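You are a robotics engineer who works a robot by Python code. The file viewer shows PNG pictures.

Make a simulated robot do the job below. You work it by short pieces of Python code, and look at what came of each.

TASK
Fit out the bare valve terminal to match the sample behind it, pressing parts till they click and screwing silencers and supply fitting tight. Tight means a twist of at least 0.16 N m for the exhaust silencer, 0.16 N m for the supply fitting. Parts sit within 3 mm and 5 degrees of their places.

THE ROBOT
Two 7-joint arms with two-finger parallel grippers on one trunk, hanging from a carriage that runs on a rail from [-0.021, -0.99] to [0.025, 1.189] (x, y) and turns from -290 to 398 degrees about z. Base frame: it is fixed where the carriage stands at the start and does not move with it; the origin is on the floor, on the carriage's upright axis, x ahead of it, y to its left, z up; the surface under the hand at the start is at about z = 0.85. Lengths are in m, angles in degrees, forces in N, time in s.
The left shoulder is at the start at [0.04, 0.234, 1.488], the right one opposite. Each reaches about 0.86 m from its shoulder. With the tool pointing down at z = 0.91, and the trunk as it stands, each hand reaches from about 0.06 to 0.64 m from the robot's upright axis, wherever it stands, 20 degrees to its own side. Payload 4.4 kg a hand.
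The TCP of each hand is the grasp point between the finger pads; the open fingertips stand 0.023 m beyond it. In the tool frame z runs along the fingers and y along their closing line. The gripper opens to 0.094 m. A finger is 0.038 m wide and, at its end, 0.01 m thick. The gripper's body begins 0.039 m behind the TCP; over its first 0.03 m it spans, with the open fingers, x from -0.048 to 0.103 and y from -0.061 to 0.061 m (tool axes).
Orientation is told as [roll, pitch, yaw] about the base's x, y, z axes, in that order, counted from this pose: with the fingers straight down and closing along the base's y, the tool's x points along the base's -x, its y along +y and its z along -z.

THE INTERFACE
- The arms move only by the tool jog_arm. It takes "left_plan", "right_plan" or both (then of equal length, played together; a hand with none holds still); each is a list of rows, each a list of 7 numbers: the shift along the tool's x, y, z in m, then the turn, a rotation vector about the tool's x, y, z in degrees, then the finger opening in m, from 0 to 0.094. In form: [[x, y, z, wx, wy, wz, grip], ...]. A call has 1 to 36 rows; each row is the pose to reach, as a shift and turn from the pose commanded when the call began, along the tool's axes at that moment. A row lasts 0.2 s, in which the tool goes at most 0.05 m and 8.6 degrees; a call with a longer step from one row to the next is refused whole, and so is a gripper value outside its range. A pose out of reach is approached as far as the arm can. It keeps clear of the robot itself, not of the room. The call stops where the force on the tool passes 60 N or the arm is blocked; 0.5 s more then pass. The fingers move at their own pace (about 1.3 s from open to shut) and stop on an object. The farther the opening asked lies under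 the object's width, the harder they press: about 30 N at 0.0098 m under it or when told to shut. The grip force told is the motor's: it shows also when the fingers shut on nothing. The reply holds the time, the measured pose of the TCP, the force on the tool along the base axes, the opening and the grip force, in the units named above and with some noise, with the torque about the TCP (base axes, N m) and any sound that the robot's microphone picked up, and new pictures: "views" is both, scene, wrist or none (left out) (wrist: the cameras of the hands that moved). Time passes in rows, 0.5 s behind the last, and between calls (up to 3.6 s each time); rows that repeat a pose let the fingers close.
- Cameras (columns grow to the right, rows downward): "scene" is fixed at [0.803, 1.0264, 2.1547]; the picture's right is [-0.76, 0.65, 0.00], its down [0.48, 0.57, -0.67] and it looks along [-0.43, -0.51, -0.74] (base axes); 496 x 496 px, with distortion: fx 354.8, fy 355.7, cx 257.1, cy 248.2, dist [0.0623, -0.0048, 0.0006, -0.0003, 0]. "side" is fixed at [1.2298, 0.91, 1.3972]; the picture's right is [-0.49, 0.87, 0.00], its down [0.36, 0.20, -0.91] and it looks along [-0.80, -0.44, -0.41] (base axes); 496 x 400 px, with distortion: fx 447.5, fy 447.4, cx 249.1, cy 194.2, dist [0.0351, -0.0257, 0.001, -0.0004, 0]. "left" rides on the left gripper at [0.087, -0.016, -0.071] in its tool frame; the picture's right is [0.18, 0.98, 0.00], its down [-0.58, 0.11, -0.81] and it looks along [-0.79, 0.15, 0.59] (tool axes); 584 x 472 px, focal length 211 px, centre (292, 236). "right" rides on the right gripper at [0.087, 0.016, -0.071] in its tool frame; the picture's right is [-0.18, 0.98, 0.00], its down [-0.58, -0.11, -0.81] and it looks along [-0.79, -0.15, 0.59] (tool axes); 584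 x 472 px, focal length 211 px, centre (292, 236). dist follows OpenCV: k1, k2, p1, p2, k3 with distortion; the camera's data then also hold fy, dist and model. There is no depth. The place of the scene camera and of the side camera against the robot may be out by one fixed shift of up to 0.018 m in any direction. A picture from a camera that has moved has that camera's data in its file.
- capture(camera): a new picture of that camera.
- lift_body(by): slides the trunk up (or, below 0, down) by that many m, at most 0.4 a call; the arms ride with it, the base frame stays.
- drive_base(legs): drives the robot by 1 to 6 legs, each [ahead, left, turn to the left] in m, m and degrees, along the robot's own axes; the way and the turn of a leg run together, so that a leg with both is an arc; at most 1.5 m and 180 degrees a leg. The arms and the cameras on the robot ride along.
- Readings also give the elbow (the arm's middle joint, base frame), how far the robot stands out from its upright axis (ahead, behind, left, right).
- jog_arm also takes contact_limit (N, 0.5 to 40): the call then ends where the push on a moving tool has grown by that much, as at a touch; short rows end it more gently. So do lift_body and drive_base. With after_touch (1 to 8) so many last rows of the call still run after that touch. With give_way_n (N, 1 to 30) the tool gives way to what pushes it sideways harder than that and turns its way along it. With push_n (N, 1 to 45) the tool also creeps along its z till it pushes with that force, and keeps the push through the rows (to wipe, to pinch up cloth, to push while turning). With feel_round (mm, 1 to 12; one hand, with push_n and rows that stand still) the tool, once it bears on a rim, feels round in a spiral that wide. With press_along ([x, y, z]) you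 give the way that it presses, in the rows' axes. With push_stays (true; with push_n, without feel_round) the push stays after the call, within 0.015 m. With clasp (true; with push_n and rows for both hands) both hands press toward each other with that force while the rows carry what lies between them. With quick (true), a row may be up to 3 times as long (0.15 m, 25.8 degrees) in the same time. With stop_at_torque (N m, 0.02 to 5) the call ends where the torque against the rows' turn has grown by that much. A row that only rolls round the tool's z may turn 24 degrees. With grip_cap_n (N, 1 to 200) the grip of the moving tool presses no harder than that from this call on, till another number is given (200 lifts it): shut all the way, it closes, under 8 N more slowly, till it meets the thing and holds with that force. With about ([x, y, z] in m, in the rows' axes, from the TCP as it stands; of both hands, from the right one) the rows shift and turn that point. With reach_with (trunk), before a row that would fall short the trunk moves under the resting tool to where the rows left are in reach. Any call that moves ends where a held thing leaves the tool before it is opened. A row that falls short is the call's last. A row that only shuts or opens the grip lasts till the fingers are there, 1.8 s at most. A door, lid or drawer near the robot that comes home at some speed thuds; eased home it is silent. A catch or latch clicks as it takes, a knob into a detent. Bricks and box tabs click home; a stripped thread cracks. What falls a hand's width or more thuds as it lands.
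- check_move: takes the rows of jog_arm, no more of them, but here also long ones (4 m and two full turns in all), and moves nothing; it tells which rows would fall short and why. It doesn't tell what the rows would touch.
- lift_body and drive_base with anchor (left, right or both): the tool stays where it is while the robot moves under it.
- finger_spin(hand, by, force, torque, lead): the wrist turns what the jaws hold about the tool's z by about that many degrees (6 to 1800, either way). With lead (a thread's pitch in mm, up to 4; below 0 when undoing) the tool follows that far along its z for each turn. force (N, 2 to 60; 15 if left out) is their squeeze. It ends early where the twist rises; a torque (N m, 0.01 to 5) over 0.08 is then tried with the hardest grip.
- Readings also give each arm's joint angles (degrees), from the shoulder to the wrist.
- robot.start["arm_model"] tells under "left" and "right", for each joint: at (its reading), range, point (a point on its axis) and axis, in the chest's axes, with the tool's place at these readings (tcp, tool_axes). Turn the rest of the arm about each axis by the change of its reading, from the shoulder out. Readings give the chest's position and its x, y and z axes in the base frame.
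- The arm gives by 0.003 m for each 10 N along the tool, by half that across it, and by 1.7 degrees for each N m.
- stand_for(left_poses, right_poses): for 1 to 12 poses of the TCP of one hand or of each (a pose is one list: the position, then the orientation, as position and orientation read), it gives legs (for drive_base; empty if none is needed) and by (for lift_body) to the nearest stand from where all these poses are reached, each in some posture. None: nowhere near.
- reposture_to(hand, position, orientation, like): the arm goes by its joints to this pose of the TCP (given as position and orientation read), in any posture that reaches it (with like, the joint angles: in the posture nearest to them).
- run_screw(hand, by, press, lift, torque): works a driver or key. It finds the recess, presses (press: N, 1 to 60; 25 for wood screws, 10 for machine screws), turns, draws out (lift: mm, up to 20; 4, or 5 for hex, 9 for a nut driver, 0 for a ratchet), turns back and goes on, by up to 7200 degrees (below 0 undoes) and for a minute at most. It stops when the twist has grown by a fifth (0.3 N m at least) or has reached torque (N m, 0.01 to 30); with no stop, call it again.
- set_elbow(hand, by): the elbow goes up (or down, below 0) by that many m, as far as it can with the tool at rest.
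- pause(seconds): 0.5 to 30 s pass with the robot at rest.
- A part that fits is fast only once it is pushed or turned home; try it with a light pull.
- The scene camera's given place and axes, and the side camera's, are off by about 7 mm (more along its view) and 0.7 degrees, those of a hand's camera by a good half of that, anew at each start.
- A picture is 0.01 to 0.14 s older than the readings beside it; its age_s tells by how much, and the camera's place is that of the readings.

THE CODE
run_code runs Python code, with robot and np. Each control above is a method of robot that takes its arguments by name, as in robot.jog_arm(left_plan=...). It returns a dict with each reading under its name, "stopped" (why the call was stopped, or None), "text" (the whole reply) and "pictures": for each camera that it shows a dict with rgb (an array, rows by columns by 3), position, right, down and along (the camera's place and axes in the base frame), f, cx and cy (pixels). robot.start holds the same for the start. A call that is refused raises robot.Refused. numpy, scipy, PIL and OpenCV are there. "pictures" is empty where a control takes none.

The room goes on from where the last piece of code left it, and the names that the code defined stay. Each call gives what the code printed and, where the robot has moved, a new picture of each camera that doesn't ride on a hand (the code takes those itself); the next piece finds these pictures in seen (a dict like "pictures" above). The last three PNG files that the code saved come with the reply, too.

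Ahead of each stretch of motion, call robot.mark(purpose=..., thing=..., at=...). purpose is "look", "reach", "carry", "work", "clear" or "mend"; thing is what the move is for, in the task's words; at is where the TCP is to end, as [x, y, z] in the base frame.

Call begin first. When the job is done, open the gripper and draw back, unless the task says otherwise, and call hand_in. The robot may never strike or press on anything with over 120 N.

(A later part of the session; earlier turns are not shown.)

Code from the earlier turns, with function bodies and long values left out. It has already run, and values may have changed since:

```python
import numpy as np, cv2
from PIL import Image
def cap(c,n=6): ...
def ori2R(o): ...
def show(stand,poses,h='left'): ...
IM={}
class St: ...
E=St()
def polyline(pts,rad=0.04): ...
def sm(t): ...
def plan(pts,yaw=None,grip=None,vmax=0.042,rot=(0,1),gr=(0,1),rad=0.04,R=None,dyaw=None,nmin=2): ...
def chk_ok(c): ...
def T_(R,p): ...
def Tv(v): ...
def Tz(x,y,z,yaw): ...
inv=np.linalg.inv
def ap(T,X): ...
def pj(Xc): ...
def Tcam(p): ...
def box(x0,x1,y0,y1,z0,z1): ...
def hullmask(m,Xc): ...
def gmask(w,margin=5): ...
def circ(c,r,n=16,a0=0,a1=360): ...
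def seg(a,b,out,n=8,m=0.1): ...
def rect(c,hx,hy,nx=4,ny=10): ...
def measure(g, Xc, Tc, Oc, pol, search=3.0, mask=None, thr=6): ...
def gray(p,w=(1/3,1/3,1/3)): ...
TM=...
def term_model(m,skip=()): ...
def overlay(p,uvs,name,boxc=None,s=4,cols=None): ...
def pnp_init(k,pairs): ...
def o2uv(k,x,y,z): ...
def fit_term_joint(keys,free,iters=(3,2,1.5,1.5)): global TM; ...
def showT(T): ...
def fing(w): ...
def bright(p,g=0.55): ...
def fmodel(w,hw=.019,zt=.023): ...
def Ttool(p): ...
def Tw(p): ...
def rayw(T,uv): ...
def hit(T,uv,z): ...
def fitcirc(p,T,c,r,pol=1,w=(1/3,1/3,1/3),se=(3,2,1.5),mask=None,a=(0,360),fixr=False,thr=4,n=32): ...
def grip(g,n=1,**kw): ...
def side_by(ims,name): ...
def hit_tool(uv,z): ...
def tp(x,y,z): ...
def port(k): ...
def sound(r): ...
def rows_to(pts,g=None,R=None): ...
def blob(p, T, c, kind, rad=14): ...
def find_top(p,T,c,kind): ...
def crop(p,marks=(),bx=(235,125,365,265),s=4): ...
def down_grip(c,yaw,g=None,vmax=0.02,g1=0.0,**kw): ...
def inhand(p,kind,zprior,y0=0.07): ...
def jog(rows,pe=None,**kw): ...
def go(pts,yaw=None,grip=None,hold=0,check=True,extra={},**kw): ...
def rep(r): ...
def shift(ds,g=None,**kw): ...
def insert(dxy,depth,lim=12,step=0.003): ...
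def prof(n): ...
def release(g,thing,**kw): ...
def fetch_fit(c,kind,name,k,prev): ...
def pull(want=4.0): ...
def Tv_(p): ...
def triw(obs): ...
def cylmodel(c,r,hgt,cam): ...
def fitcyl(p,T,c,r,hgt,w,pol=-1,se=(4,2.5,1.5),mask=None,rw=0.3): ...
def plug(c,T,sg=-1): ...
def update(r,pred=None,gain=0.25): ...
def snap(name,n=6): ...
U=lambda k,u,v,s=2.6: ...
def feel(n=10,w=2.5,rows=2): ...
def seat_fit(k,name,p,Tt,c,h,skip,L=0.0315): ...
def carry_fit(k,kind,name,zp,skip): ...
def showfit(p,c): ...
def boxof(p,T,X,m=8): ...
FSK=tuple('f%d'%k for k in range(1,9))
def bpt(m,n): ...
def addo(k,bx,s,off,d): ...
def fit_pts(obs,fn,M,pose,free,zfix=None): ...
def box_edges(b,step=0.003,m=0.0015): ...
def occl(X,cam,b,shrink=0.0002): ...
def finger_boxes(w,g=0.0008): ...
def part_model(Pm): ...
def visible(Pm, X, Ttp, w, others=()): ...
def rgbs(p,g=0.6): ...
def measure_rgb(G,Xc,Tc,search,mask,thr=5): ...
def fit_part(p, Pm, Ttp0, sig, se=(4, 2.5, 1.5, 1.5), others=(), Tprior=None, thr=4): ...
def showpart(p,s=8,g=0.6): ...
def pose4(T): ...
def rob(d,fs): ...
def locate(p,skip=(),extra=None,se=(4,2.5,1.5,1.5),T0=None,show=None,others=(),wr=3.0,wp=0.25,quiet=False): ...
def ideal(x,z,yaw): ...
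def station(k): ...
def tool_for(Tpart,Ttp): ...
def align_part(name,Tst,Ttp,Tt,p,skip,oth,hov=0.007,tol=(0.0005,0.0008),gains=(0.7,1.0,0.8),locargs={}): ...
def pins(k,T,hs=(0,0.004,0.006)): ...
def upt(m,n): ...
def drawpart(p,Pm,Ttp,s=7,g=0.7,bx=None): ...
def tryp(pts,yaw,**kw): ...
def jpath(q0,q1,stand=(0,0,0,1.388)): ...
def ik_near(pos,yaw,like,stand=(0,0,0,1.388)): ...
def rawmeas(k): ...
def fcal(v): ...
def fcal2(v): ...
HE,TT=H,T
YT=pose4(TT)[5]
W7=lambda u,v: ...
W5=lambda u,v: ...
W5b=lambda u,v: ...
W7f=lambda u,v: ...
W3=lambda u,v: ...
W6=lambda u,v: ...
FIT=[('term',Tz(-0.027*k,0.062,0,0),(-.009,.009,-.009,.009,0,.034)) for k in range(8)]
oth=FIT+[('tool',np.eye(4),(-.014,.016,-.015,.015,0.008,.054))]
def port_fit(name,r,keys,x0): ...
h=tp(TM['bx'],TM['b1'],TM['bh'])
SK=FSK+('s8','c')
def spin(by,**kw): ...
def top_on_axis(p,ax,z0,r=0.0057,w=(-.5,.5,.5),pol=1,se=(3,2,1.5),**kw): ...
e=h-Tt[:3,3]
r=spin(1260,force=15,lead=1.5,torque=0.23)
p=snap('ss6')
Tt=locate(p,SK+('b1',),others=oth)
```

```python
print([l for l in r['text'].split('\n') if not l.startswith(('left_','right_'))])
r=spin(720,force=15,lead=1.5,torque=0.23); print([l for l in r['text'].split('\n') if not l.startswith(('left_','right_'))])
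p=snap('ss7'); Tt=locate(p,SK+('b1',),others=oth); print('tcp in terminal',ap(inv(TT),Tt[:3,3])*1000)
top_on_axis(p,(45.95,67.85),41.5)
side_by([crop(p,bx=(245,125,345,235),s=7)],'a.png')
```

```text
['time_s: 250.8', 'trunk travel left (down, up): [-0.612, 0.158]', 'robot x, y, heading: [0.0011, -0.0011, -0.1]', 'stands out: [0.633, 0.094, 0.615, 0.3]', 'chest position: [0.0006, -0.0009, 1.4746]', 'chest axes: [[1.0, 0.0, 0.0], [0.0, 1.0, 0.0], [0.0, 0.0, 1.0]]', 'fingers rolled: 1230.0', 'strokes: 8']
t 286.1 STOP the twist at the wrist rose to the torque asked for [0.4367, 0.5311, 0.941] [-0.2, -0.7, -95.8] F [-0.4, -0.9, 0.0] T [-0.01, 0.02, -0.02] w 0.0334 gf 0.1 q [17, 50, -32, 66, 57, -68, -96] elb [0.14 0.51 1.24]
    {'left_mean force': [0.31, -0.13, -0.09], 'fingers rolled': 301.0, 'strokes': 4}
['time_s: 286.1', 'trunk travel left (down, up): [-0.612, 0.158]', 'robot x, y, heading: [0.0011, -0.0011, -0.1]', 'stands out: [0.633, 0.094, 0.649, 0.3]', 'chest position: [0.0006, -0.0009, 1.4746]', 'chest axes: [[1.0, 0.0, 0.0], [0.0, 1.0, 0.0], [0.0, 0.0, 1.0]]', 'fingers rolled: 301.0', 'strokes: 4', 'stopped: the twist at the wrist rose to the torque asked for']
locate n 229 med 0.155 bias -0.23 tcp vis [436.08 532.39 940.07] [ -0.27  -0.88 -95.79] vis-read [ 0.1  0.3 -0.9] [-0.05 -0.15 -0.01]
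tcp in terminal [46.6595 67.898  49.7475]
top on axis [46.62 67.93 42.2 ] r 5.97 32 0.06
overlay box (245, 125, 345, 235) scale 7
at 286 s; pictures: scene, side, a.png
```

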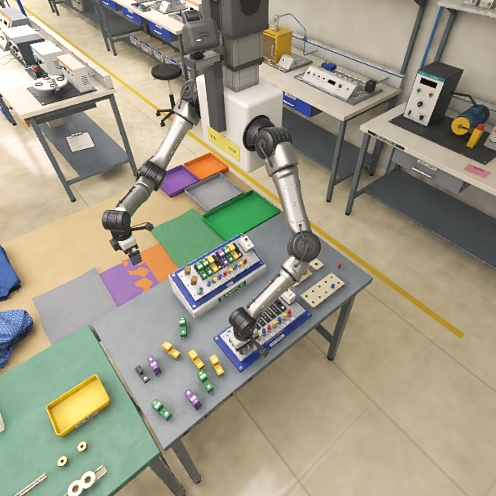

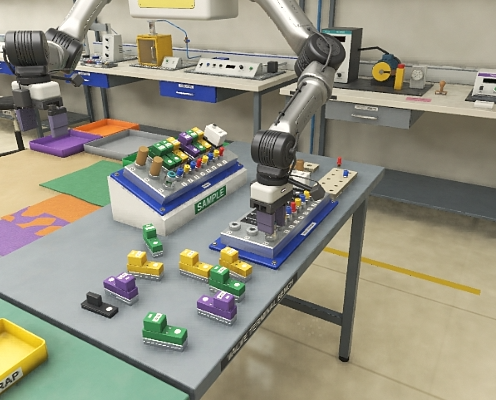

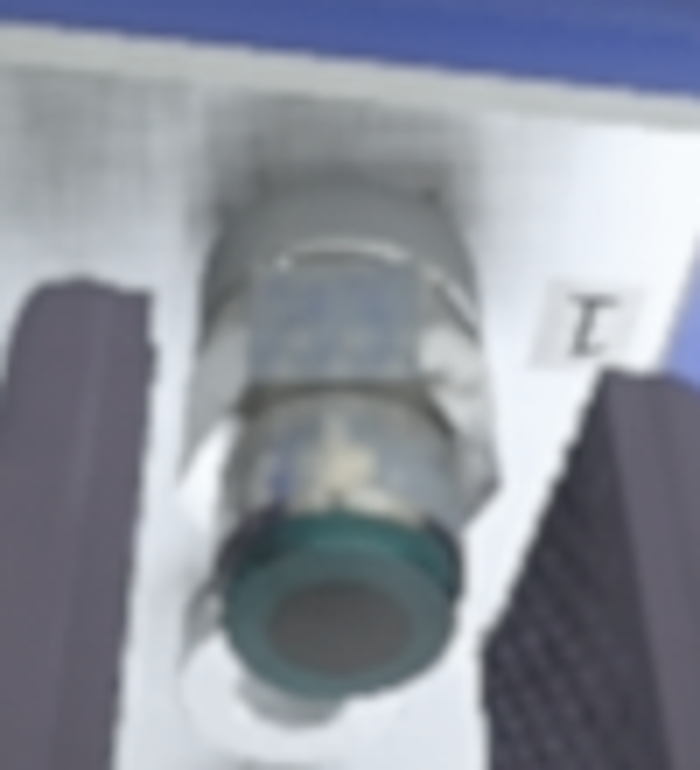

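```python
E.p=0.5*(E.p+Tt[:3,3]); c=np.array([0.0385,0.4042,0.907])
robot.mark(purpose='reach',thing='silencer for port 3',at=[c[0],c[1],0.917])
pts=[[E.p[0],E.p[1],0.984],[c[0],c[1],0.984],[c[0],c[1],0.945]]
print(tryp(pts,-91,rad=0.03))
go(pts,-91,0.036,rad=0.03,hold=1); p=snap('n1h')
T=Tw(p)
for z in(0.905,0.907,0.909):
    print(z,fitcirc(p,T,[c[0],c[1]+(z-0.907),z],0.0108,-1,(1,0,0),se=(6,3,1.5))[:2],fitcirc(IM['s3'],Tw(IM['s3']),hit(Tw(IM['s3']),W3(338,215)[1],z),0.0108,-1,(1,0,0))[:2])
print(p['tcp'],E.p)
c2,r_,_,_=fitcirc(p,T,c,0.0108,-1,(1,0,0),se=(6,3,1.5))
side_by([crop(p,[pj(ap(inv(T),circ(c2+[0,0,dz],r,24)[0])) for dz,r in((0,r_),(-0.045,.0118))],bx=(240,100,350,220),s=7)],'a.png')
```

```text
(15, 'every row is in reach')
t 290.4  [0.0412, 0.4039, 0.9453] [-0.1, 0.0, -91.1] F [-0.6, 0.1, 0.8] T [-0.06, 0.03, 0.0] w 0.0359 gf 0.0 q [-45, 73, -38, 120, 9, -42, -21] elb [-0.03  0.59  1.37]
   rows 16 meas-target mm [ 2.7 -0.3  0.3]
0.905 (array([0.0367, 0.4035, 0.905 ]), np.float64(0.010554193264869331)) (array([0.0394, 0.403 , 0.905 ]), np.float64(0.01125832471926557))
0.907 (array([0.0365, 0.4051, 0.907 ]), np.float64(0.010370990651493472)) (array([0.0385, 0.4042, 0.907 ]), np.float64(0.01108998324235892))
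0.909 (array([0.0363, 0.4067, 0.909 ]), np.float64(0.010174473022826652)) (array([0.0376, 0.4053, 0.909 ]), np.float64(0.010921656372848816))
[0.04   0.4045 0.9457] [0.0391 0.4043 0.945 ]
overlay box (240, 100, 350, 220) scale 7
at 290 s; pictures: scene, side, a.png
```

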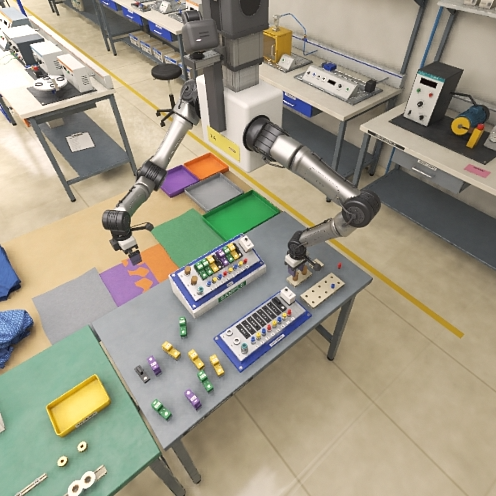

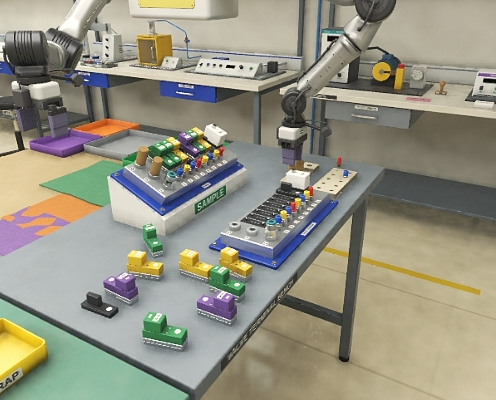

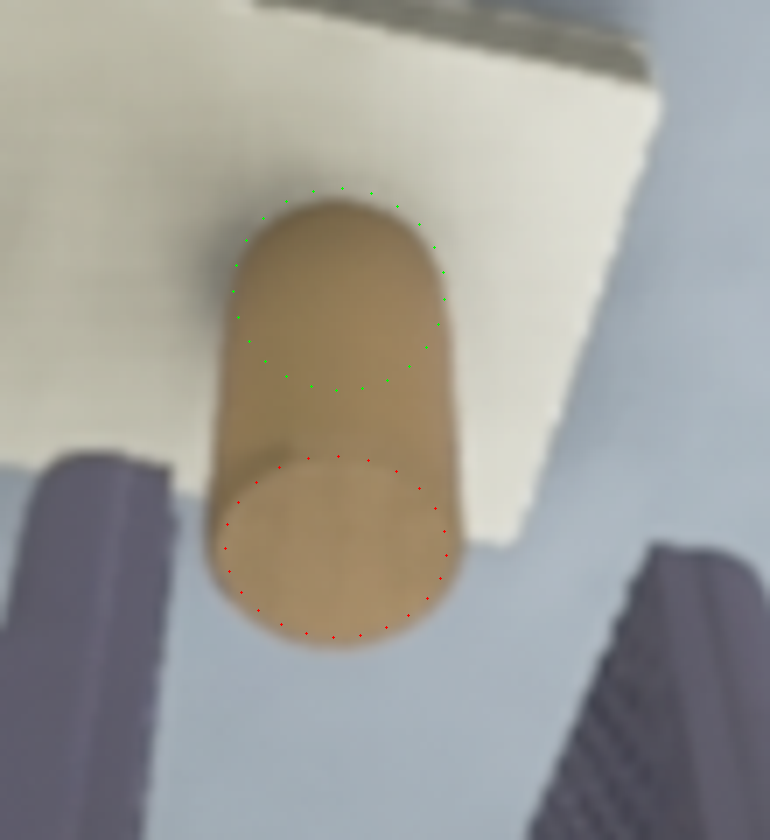

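```python
SW=(1,0,-1)
for z in(0.904,0.906,0.908):
    print(z); fitcyl(p,T,[0.0365,0.4045+(z-.907)*.8,z],0.012,-0.035,SW,se=(5,3,1.5),mask=gmask(p['w'],1),rw=0.05); fitcyl(IM['s3'],Tw(IM['s3']),[0.0385,0.404,z],0.012,-0.035,SW,se=(6,3,1.5),rw=0.05)
```

```text
0.904
cyl [ 36.66 403.09 904.  ] r 12.24 34 0.1
cyl [ 38.88 403.64 904.  ] r 12.48 34 0.17
0.906
cyl [ 36.44 404.62 906.  ] r 12.02 34 0.09
cyl [ 38.01 404.79 906.  ] r 12.29 34 0.17
0.908
cyl [ 36.22 406.16 908.  ] r 11.81 34 0.09
cyl [ 37.14 405.95 908.  ] r 12.1 34 0.16
at 290 s; pictures: none, as the robot has not moved
```

```python
def sil_inhand(p,zp):
    # fit in a frame with z up, so that cylmodel's direction holds
    Tf=np.diag([1.,-1,-1,1])@HE
    c_,r_=fitcyl(p,Tf,[0,0,-zp],0.012,-0.035,SW,se=(5,3,1.5),mask=gmask(p['w'],0) if p['w']>0.027 else None,rw=0.05); return c_*[1,-1,-1],r_
c=np.array([0.0372,0.4046,0.906])
go([[c[0],c[1],0.9155]],-91,0.033,vmax=0.012); p=snap('n1l')
c2,r_=fitcyl(p,Tw(p),c,0.012,-0.035,SW,se=(6,3,1.5),mask=gmask(p['w'],0),rw=0.05); ct=ap(inv(Ttool(p)),c2); print('in tool',ct*1000)
if abs(ct[0])<0.0012 and abs(ct[1])<0.0022:
    r=jog([[0,0,0,0,0,0,0.0]],E.p.copy()); p=snap('n1c')
def silmarks(ct): return [pj(ap(inv(HE),circ(ct+[0,0,dz],r,24)[0])) for dz,r in((0,.012),(0.042,.012),(0.054,.0063))]
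side_by([crop(IM['n1l'],silmarks(ct),bx=(250,130,340,250),s=6),crop(p,silmarks(ct*[1,0,1]),bx=(250,130,340,250),s=6)],'a.png')
```

```text
t 291.7  [0.0377, 0.4015, 0.916] [-0.1, 0.0, -91.1] F [0.1, -0.2, -0.3] T [-0.04, 0.01, -0.01] w 0.0332 gf 0.1 q [-42, 69, -40, 115, 10, -41, -25] elb [-0.04  0.58  1.34]
   rows 5 meas-target mm [ 0.5 -3.1  0.5]
cyl [ 35.45 405.08 906.  ] r 11.87 34 0.18
in tool [ 1.6614 -1.9974  9.7791]
overlay box (250, 130, 340, 250) scale 6
overlay box (250, 130, 340, 250) scale 6
at 292 s; pictures: scene, side, a.png
```

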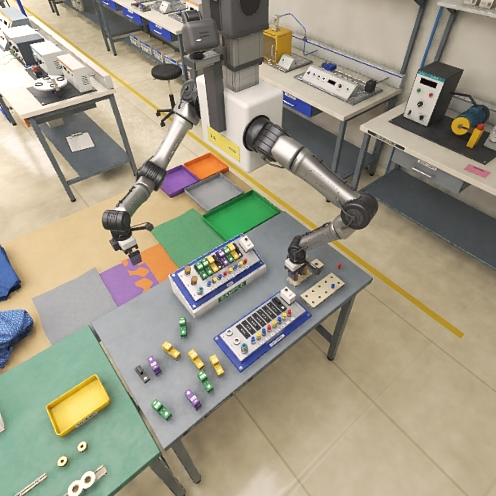

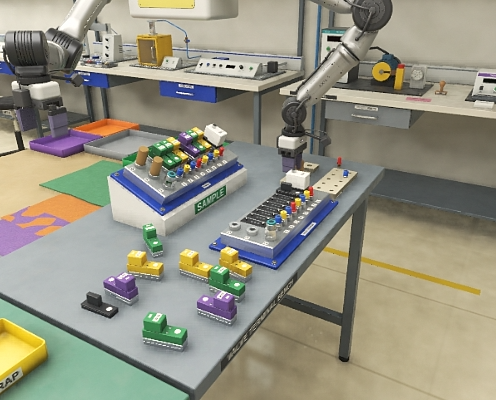

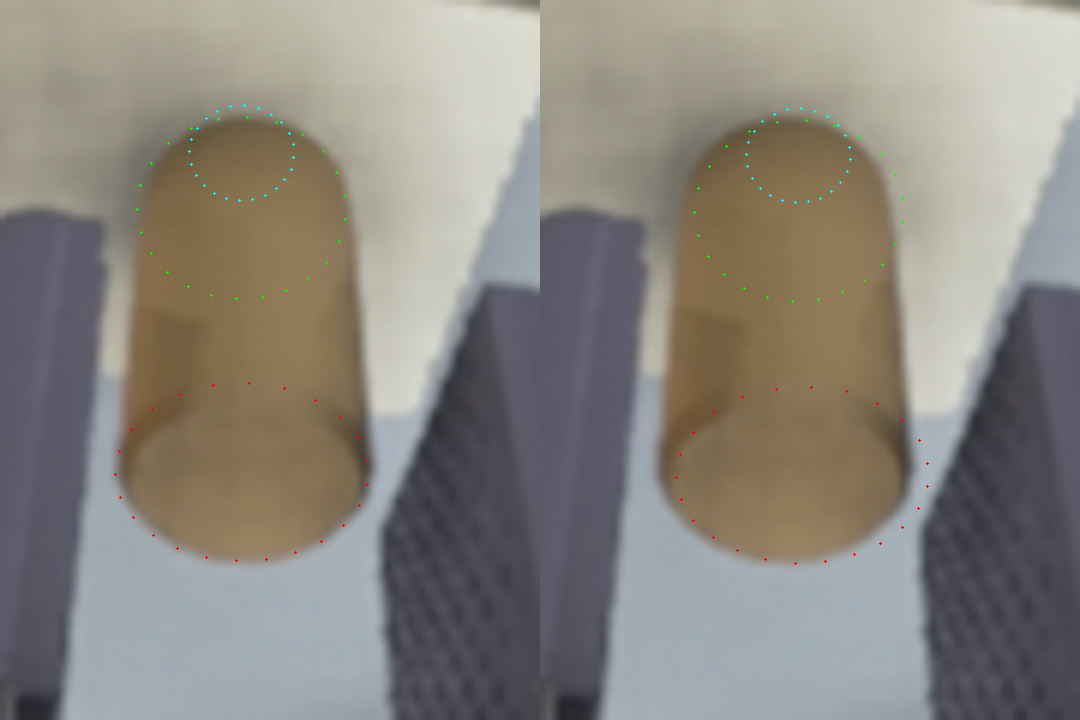

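```python
d=np.array([ct[0]*0.8,ct[1]*0.85,0]); r=jog([[*d,0,0,0,E.g],[*d,0,0,0,0.0]],E.p+E.R@d); p=snap('n1c')
for z in(0.0088,0.0098,0.0108): sil_inhand(p,z)
c,_=sil_inhand(p,0.0098)
side_by([crop(p,silmarks(c),bx=(250,130,340,250),s=7)],'a.png')
```

```text
t 292.6  [0.0361, 0.4038, 0.916] [-0.1, 0.0, -91.1] F [0.5, 1.2, -0.3] T [-0.01, 0.0, -0.02] w 0.0238 gf 30.0 q [-42, 69, -39, 115, 10, -41, -25] elb [-0.05  0.58  1.34]
cyl [ 0.02 -0.57 -8.8 ] r 11.29 34 0.31
cyl [-1.04 -0.79 -9.8 ] r 11.42 34 0.31
cyl [ -2.11  -1.01 -10.8 ] r 11.55 34 0.32
cyl [-1.04 -0.79 -9.8 ] r 11.42 34 0.31
overlay box (250, 130, 340, 250) scale 7
at 293 s; pictures: scene, side, a.png
```

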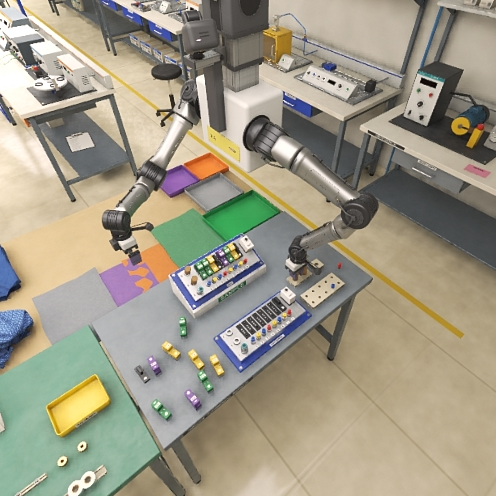

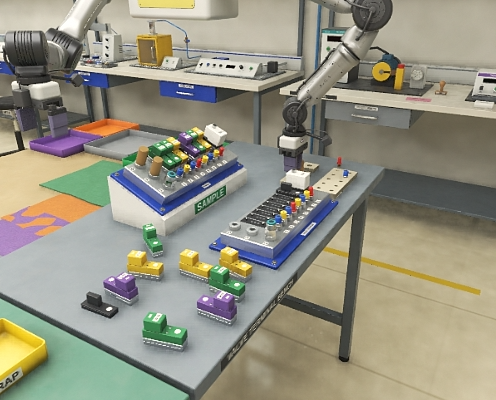

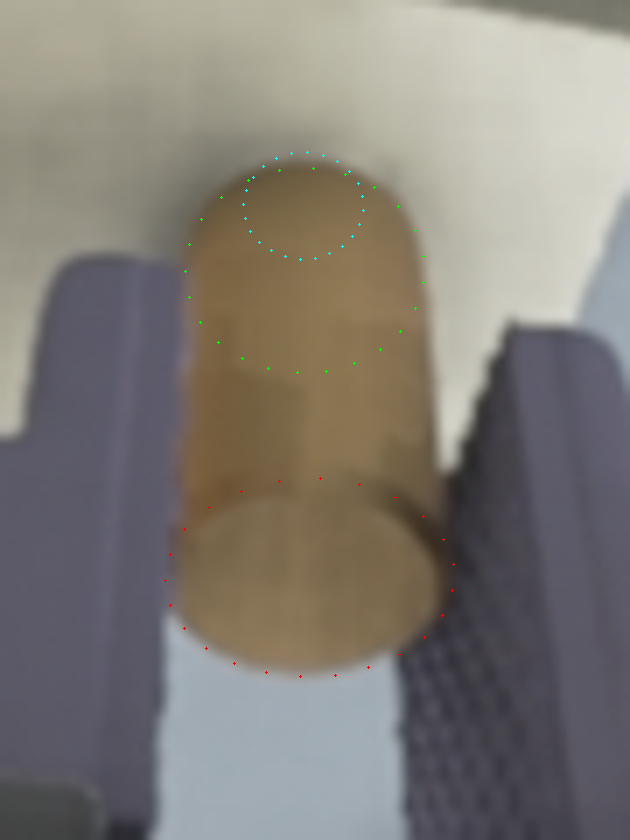

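```python
c=np.array([-0.0004,0,0.0098]); h=tp(TM['bx'],TM['b3'],TM['bh']); print(h); YS=YT-90
robot.mark(purpose='carry',thing='silencer to port 3',at=[h[0],h[1],0.96])
q=h-ori2R([0,0,YS])@c*[1,1,0]
go([[E.p[0],E.p[1],0.995],[0.22,0.41,1.0],[q[0],q[1],1.0],[q[0],q[1],0.974]],YS,rad=0.035,hold=1); p=snap('n1s')
SUP=[('term',Tz(0.046,0.068,0,0),(-.015,.015,-.015,.015,0,.043))]
oth=FIT+SUP+[('tool',np.eye(4),(-.013,.012,-.0125,.0125,0.008,.053))]; SK=FSK+('s8','c','b1')
Tt=locate(p,SK,others=oth,show='b.png'); print('tip-hole',(ap(Tt,c+[0,0,0.053])-h)*1000,E.p)
side_by([crop(p,silmarks(c)+[pj(ap(inv(Tv_(p)),circ(h,.0069,24)[0]))],bx=(250,110,340,250),s=7)],'a.png')
```

```text
[0.4344 0.4844 0.9011]
t 296.1  [0.4342, 0.4851, 0.9723] [0.0, 0.2, -91.3] F [0.0, 0.1, -1.1] T [-0.01, -0.01, 0.01] w 0.0238 gf 29.9 q [16, 53, -34, 80, 56, -72, -79] elb [0.13 0.52 1.25]
   rows 16 meas-target mm [-0.2  0.3 -1.7]
locate n 308 med 0.139 bias -0.31 tcp vis [433.14 486.25 972.8 ] [ -0.09   0.08 -91.12] vis-read [-0.5  0.9 -0.2] [-0.06 -0.09  0.13]
overlay box (0, 56, 314, 205) scale 3
tip-hole [-1.3576  1.5152  8.8794] [0.4343 0.4851 0.9735]
overlay box (250, 110, 340, 250) scale 7
at 296 s; pictures: scene, side, b.png, a.png
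```

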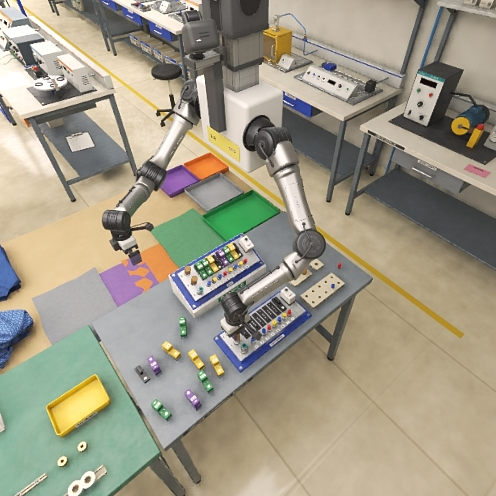

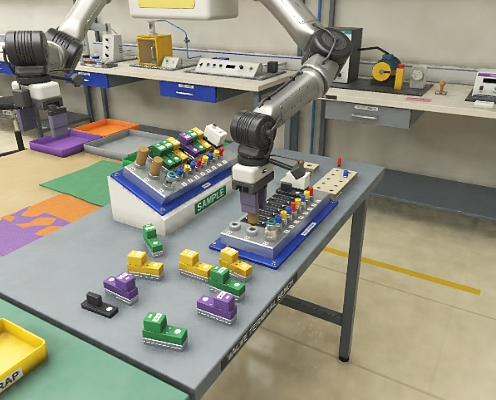

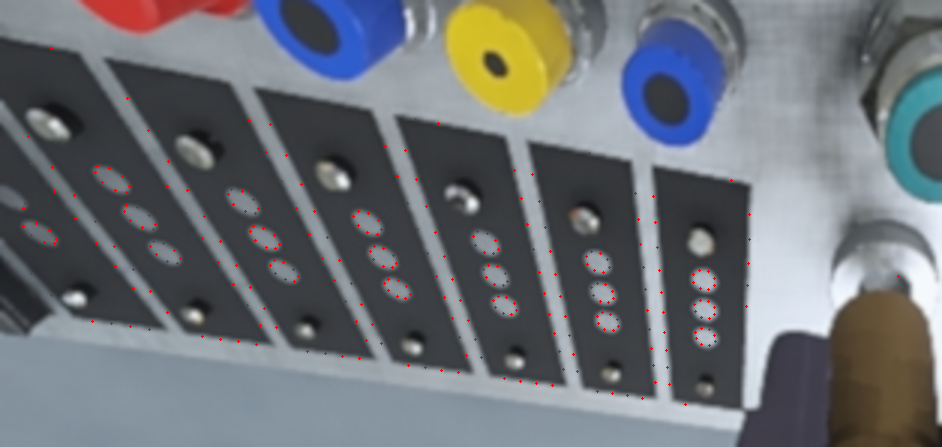

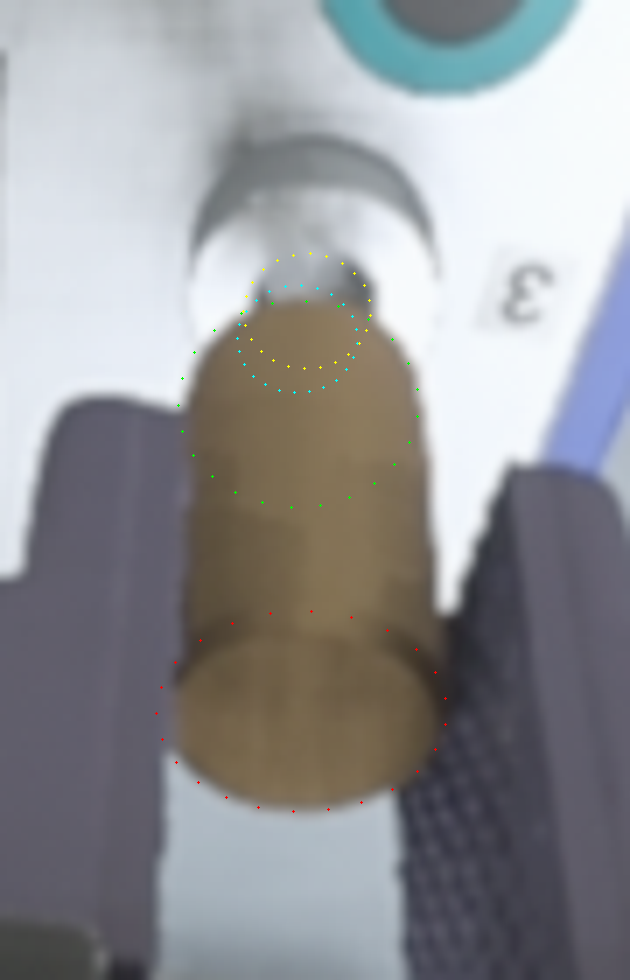

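```python
def set_on_thread(name,key,c,h,p,Tt,oth,SK,Lt=0.052):
    robot.mark(purpose='work',thing='set %s on its thread'%name,at=[h[0],h[1],0.96])
    for it,gain in enumerate((0.7,1.0)):
        e=h-ap(Tt,c+[0,0,Lt]); print('tip-hole',np.round(-e*1000,2))
        if np.hypot(*e[:2])<(0.0006,0.001)[it]: break
        d=np.r_[e[:2]*gain,min(0,e[2]+0.004)]; shift([d*[.7,.7,.5],d]); p=snap(key+'a%d'%it); Tt=locate(p,SK,others=oth)
    e=h-ap(Tt,c+[0,0,Lt]); print('tip-hole',np.round(-e*1000,2)); assert np.hypot(*e[:2])<0.0015
    r=insert(e[:2]*0.8,-e[2]+0.009,lim=4,step=0.0015); p=snap(key+'t'); Tt=locate(p,SK,others=oth); print('top in terminal',ap(inv(TT)@Tt,c)*1000,'tcp',ap(inv(TT),Tt[:3,3])*1000)
    return p,Tt
SK3=SK+('b3',)
p,Tt=set_on_thread('silencer 3','n1',c,h,p,Tt,oth,SK3)
ps=cap('side',6); im=Image.fromarray(ps['rgb']).crop((225,190,285,250)).resize((720,720),Image.LANCZOS)
side_by([crop(p,silmarks(c),bx=(250,120,340,240),s=6),im],'a.png')
```

```text
tip-hole [-1.36  1.51  9.88]
t 297.0  [0.4337, 0.4826, 0.9688] [0.0, 0.1, -91.1] F [-0.9, -0.6, -0.8] T [0.0, 0.0, -0.02] w 0.0238 gf 29.6 q [16, 52, -35, 80, 55, -72, -79] elb [0.13 0.52 1.25]
locate n 297 med 0.137 bias -0.3 tcp vis [434.14 484.42 968.98] [ -0.06   0.   -91.03] vis-read [0.  0.8 0.4] [-0.05 -0.11  0.05]
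tip-hole [-0.33 -0.4   6.05]
tip-hole [-0.33 -0.4   6.05]
t 299.1 STOP stopped in row 8 (left hand): the force on the tool changed by as much as was asked; the commanded pose now lies on the row's line, as far along as the tool got [0.4358, 0.4836, 0.9589] [-0.1, 0.2, -91.1] F [-0.3, 0.9, -0.2] T [0.0, 0.05, -0.02] w 0.0237 gf 30.2 q [16, 52, -35, 78, 55, -71, -80] elb [0.13 0.51 1.24]
    {'stopped in row 8 (left hand)': "the force on the tool changed by as much as was asked; the commanded pose now lies on the row's line, as far along as the tool got"}
locate n 289 med 0.137 bias -0.31 tcp vis [434.99 485.41 959.3 ] [ -0.15   0.05 -91.05] vis-read [-0.   0.8  0.3] [-0.03 -0.12  0.05]
top in terminal [46.5043 20.5083 59.1786] tcp [46.5294 20.899  68.9789]
overlay box (250, 120, 340, 240) scale 6
at 299 s; pictures: scene, side, a.png
```

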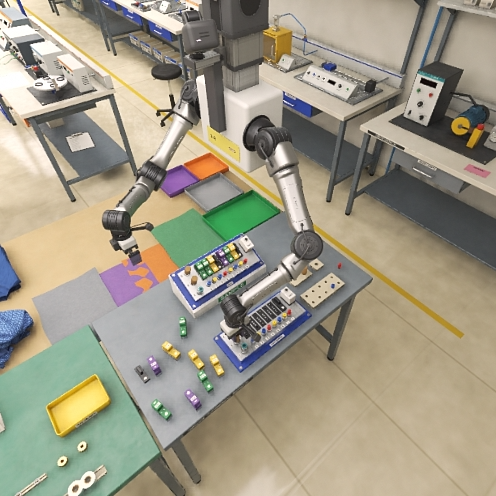

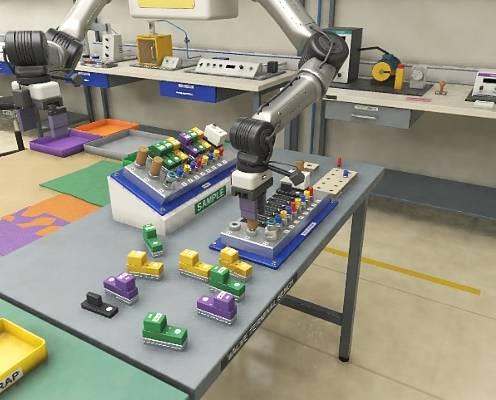

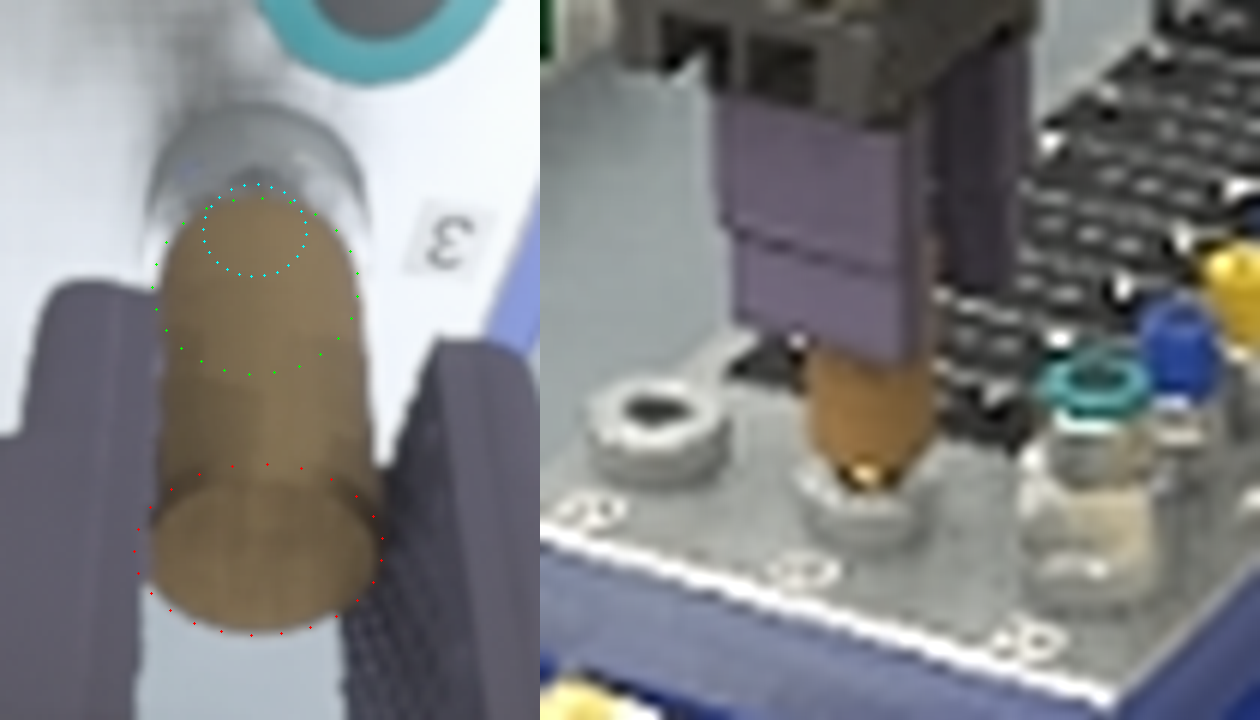

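```python
robot.mark(purpose='work',thing='screw silencer 3 tight',at=[h[0],h[1],0.952])
e=h-Tt[:3,3]; E.contact=True; r=shift([[e[0],e[1],-0.002]]); E.contact=False
p=snap('n1u'); Tt=locate(p,SK3,others=oth); print('top in terminal',ap(inv(TT)@Tt,c)*1000,'tcp',ap(inv(TT),Tt[:3,3])*1000)
side_by([crop(p,silmarks(c),bx=(250,120,340,240),s=6)],'a.png')
```

```text
t 299.6  [0.4358, 0.4835, 0.9589] [-0.1, 0.2, -91.1] F [0.5, 2.3, 2.6] T [-0.01, 0.08, -0.02] w 0.0237 gf 29.4 q [16, 51, -35, 78, 55, -71, -80] elb [0.13 0.51 1.24]
locate n 289 med 0.138 bias -0.31 tcp vis [434.98 485.34 959.26] [ -0.14   0.1  -91.05] vis-read [0.  0.9 0.6] [-0.02 -0.1   0.04]
top in terminal [46.4943 20.4468 59.1373] tcp [46.5182 20.8302 68.9379]
overlay box (250, 120, 340, 240) scale 6
at 300 s; pictures: scene, side, a.png
```

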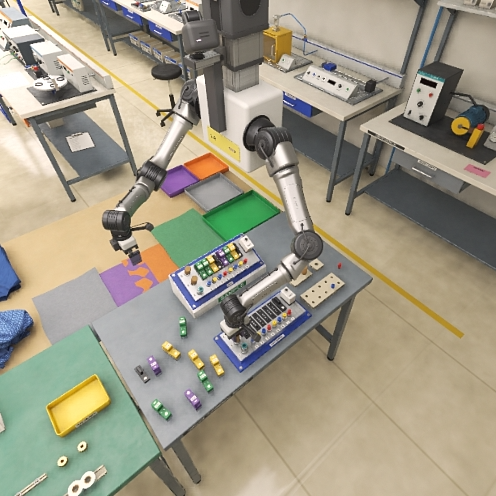

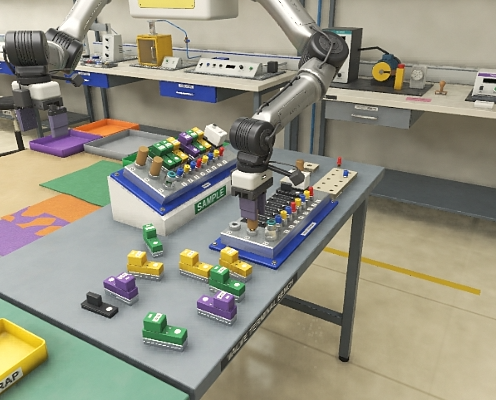

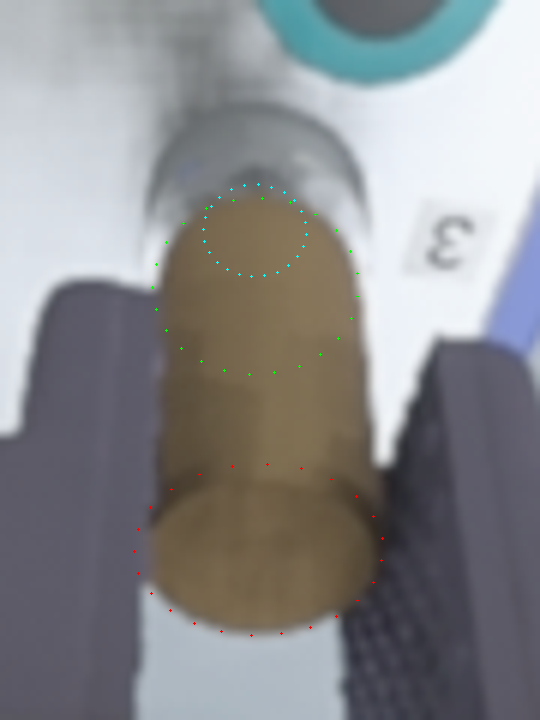

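```python
def sil_top(p,ax,z0):
    T=inv(p['CT']); c_,r_=fitcyl(p,T,[ax[0]/1000,ax[1]/1000,z0/1000],0.012,-0.03,SW,se=(5,3,1.5),mask=gmask(p['w'],0),rw=0.05); o=T[:3,3]; d=c_-o
    t=((np.array(ax)/1000-o[:2])@d[:2])/(d[:2]@d[:2]); X=(o+t*d)*1000; print('top on axis',X.round(2)); return X
r=spin(1080,force=15,lead=1.5,torque=0.23)
p=snap('n1v'); Tt=locate(p,SK3,others=oth); print('tcp in terminal',ap(inv(TT),Tt[:3,3])*1000); sil_top(p,(45.95,19.9),55)
side_by([crop(p,bx=(240,120,350,250),s=6)],'a.png')
```

```text
t 366.8  [0.4355, 0.4825, 0.953] [0.0, -0.2, -90.9] F [-0.5, -0.2, 0.2] T [-0.02, -0.01, -0.01] w 0.0381 gf 0.1 q [18, 53, -40, 77, 58, -68, -79] elb [0.14 0.52 1.25]
    {'left_mean force': [0.13, 0.11, -0.03], 'fingers rolled': 1080.0, 'strokes': 7}
locate n 262 med 0.148 bias -0.29 tcp vis [434.95 484.39 953.53] [ -0.    -0.38 -90.88] vis-read [-0.2  0.6  0.1] [ 0.01 -0.11  0.08]
tcp in terminal [46.5103 19.8825 63.2074]
cyl [46.37 20.52 55.  ] r 11.67 34 0.2
top on axis [46.47 20.01 54.52]
overlay box (240, 120, 350, 250) scale 6
at 367 s; pictures: scene, side, a.png
```

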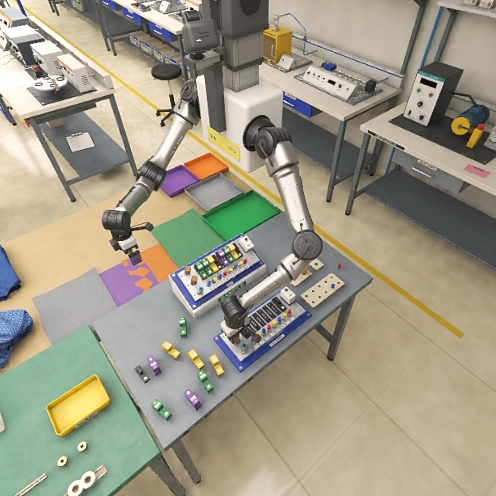

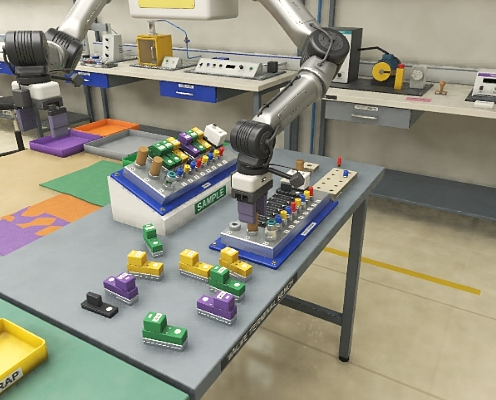

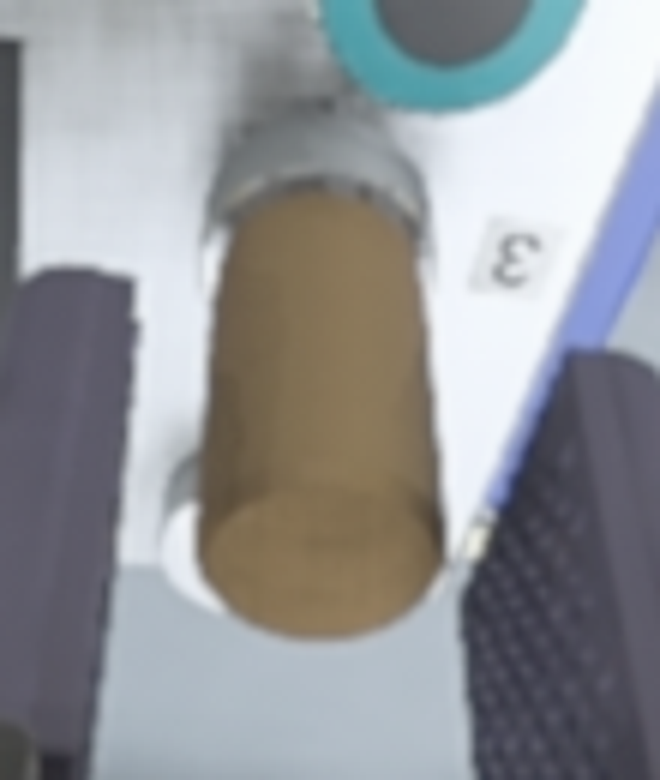

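```python
r=spin(1080,force=15,lead=1.5,torque=0.23)
p=snap('n1w'); Tt=locate(p,SK3,others=oth); print('tcp in terminal',ap(inv(TT),Tt[:3,3])*1000); sil_top(p,(45.95,19.9),52)
ps=cap('side',6); im=Image.fromarray(ps['rgb']).crop((225,190,285,250)).resize((720,720),Image.LANCZOS)
side_by([crop(p,bx=(240,120,350,240),s=6),im],'a.png')
```

```text
t 401.0 STOP the twist at the wrist rose to the torque asked for [0.4352, 0.4831, 0.9506] [0.2, -0.4, -100.4] F [0.9, -1.0, 0.6] T [-0.01, -0.02, 0.0] w 0.0377 gf 0.0 q [19, 53, -42, 76, 58, -67, -88] elb [0.14 0.52 1.25]
    {'left_mean force': [0.16, -0.16, 0.07], 'fingers rolled': 367.0, 'strokes': 4}
locate n 281 med 0.15 bias -0.23 tcp vis [434.79 484.77 951.41] [   0.12   -0.42 -100.33] vis-read [0.5 0.8 0.3] [-0.03 -0.09  0.08]
tcp in terminal [46.3355 20.2615 61.0926]
cyl [46.57 18.64 52.  ] r 11.91 34 0.16
top on axis [46.51 19.92 53.16]
overlay box (240, 120, 350, 240) scale 6
at 401 s; pictures: scene, side, a.png
```

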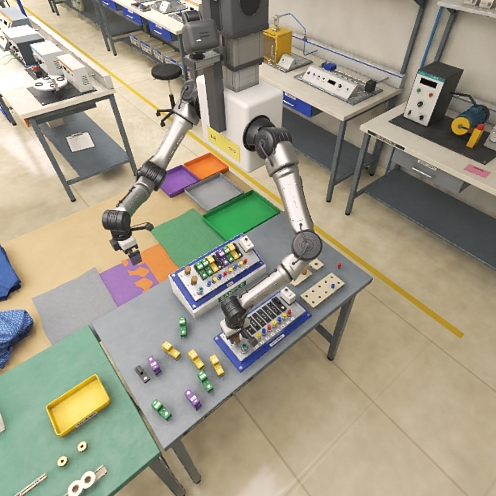

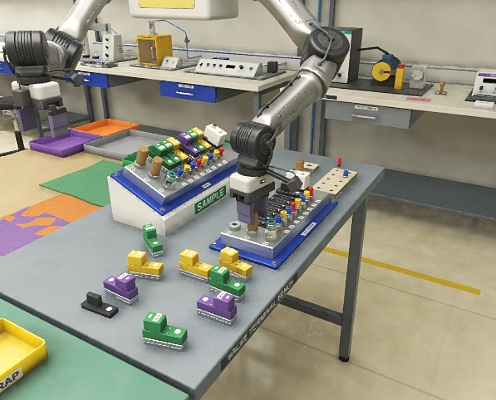

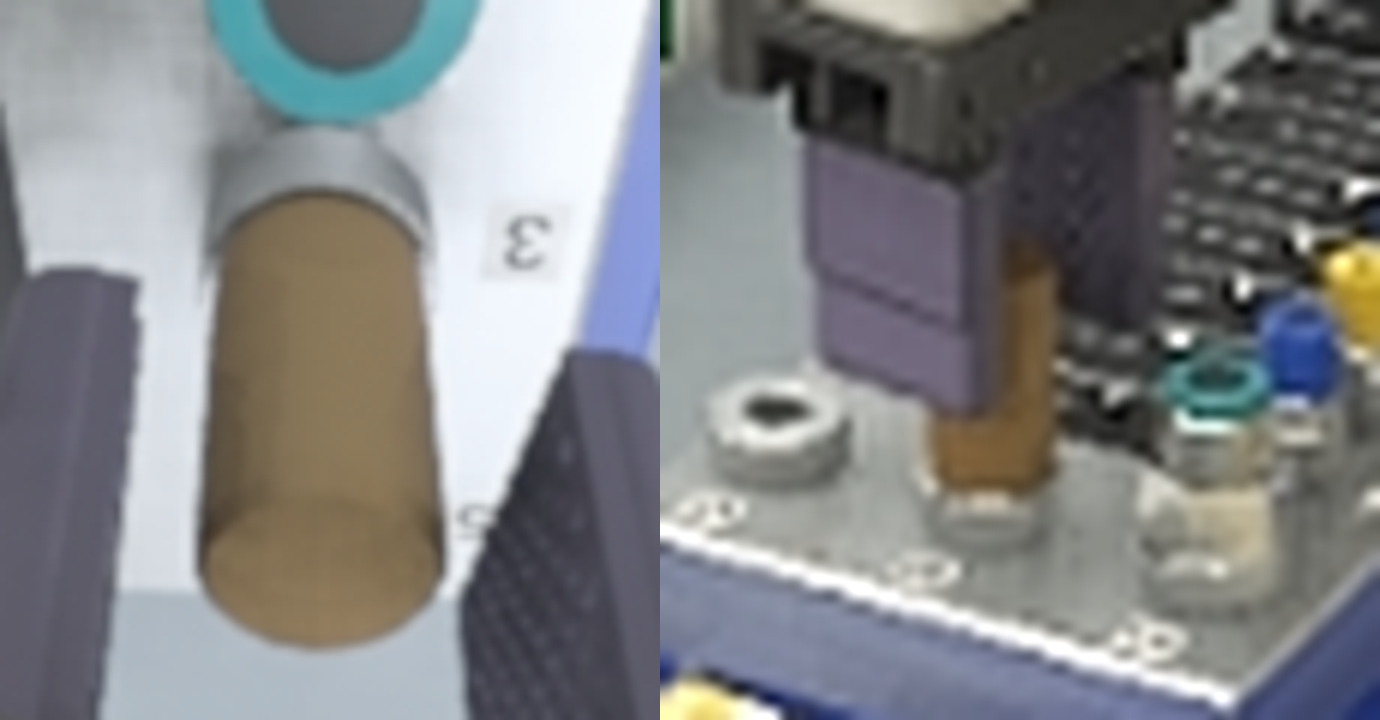

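```python
E.p=0.5*(E.p+Tt[:3,3]); c=np.array([-0.0200,0.4058,0.906])
robot.mark(purpose='reach',thing='silencer for port 5',at=[c[0],c[1],0.918])
go([[E.p[0],E.p[1],0.988],[c[0],c[1],0.984],[c[0],c[1],0.944]],-91,0.035,rad=0.03,rot=(0.1,0.6),hold=1); p=snap('n2h')
c2,r_=fitcyl(p,Tw(p),c,0.012,-0.035,SW,se=(7,4,1.5),mask=gmask(p['w'],0),rw=0.05); print(p['tcp'],E.p)
im=crop(p,[pj(ap(inv(Tw(p)),circ(c2,.012,24)[0]))],bx=(250,110,340,230),s=6); assert np.linalg.norm(c2-c)<0.006
E.p=0.3*E.p+0.7*p['tcp']
go([[c2[0],c2[1],0.9178]],-91,0.033,vmax=0.012); p=snap('n2l')
c3,r_=fitcyl(p,Tw(p),c2,0.012,-0.035,SW,se=(6,3,1.5),mask=gmask(p['w'],0),rw=0.05); ct=ap(inv(Ttool(p)),c3); print('in tool',ct*1000)
side_by([im,crop(p,silmarks(ct),bx=(250,130,340,250),s=6)],'a.png')
```

```text
t 404.7  [-0.0202, 0.4044, 0.9448] [0.0, 0.1, -90.9] F [-0.3, -0.1, 0.5] T [-0.01, -0.03, -0.03] w 0.0356 gf 0.0 q [-42, 76, -52, 119, -8, -40, -4] elb [-0.02  0.59  1.38]
   rows 17 meas-target mm [-0.2 -1.4  0.8]
cyl [-20.24 405.89 906.  ] r 11.87 34 0.12
[-0.0209  0.4055  0.9446] [-0.0201  0.4057  0.9442]
overlay box (250, 110, 340, 230) scale 6
t 406.2  [-0.0193, 0.4035, 0.918] [0.0, 0.0, -90.9] F [-1.0, 0.3, -0.6] T [0.0, -0.03, 0.03] w 0.0328 gf 0.0 q [-40, 72, -53, 114, -6, -39, -7] elb [-0.04  0.58  1.35]
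   rows 4 meas-target mm [ 0.9 -2.4  0.2]
cyl [-20.5  405.48 906.  ] r 12.0 33 0.22
in tool [ 0.1577 -0.3853 11.6608]
overlay box (250, 130, 340, 250) scale 6
at 406 s; pictures: scene, side, a.png
```

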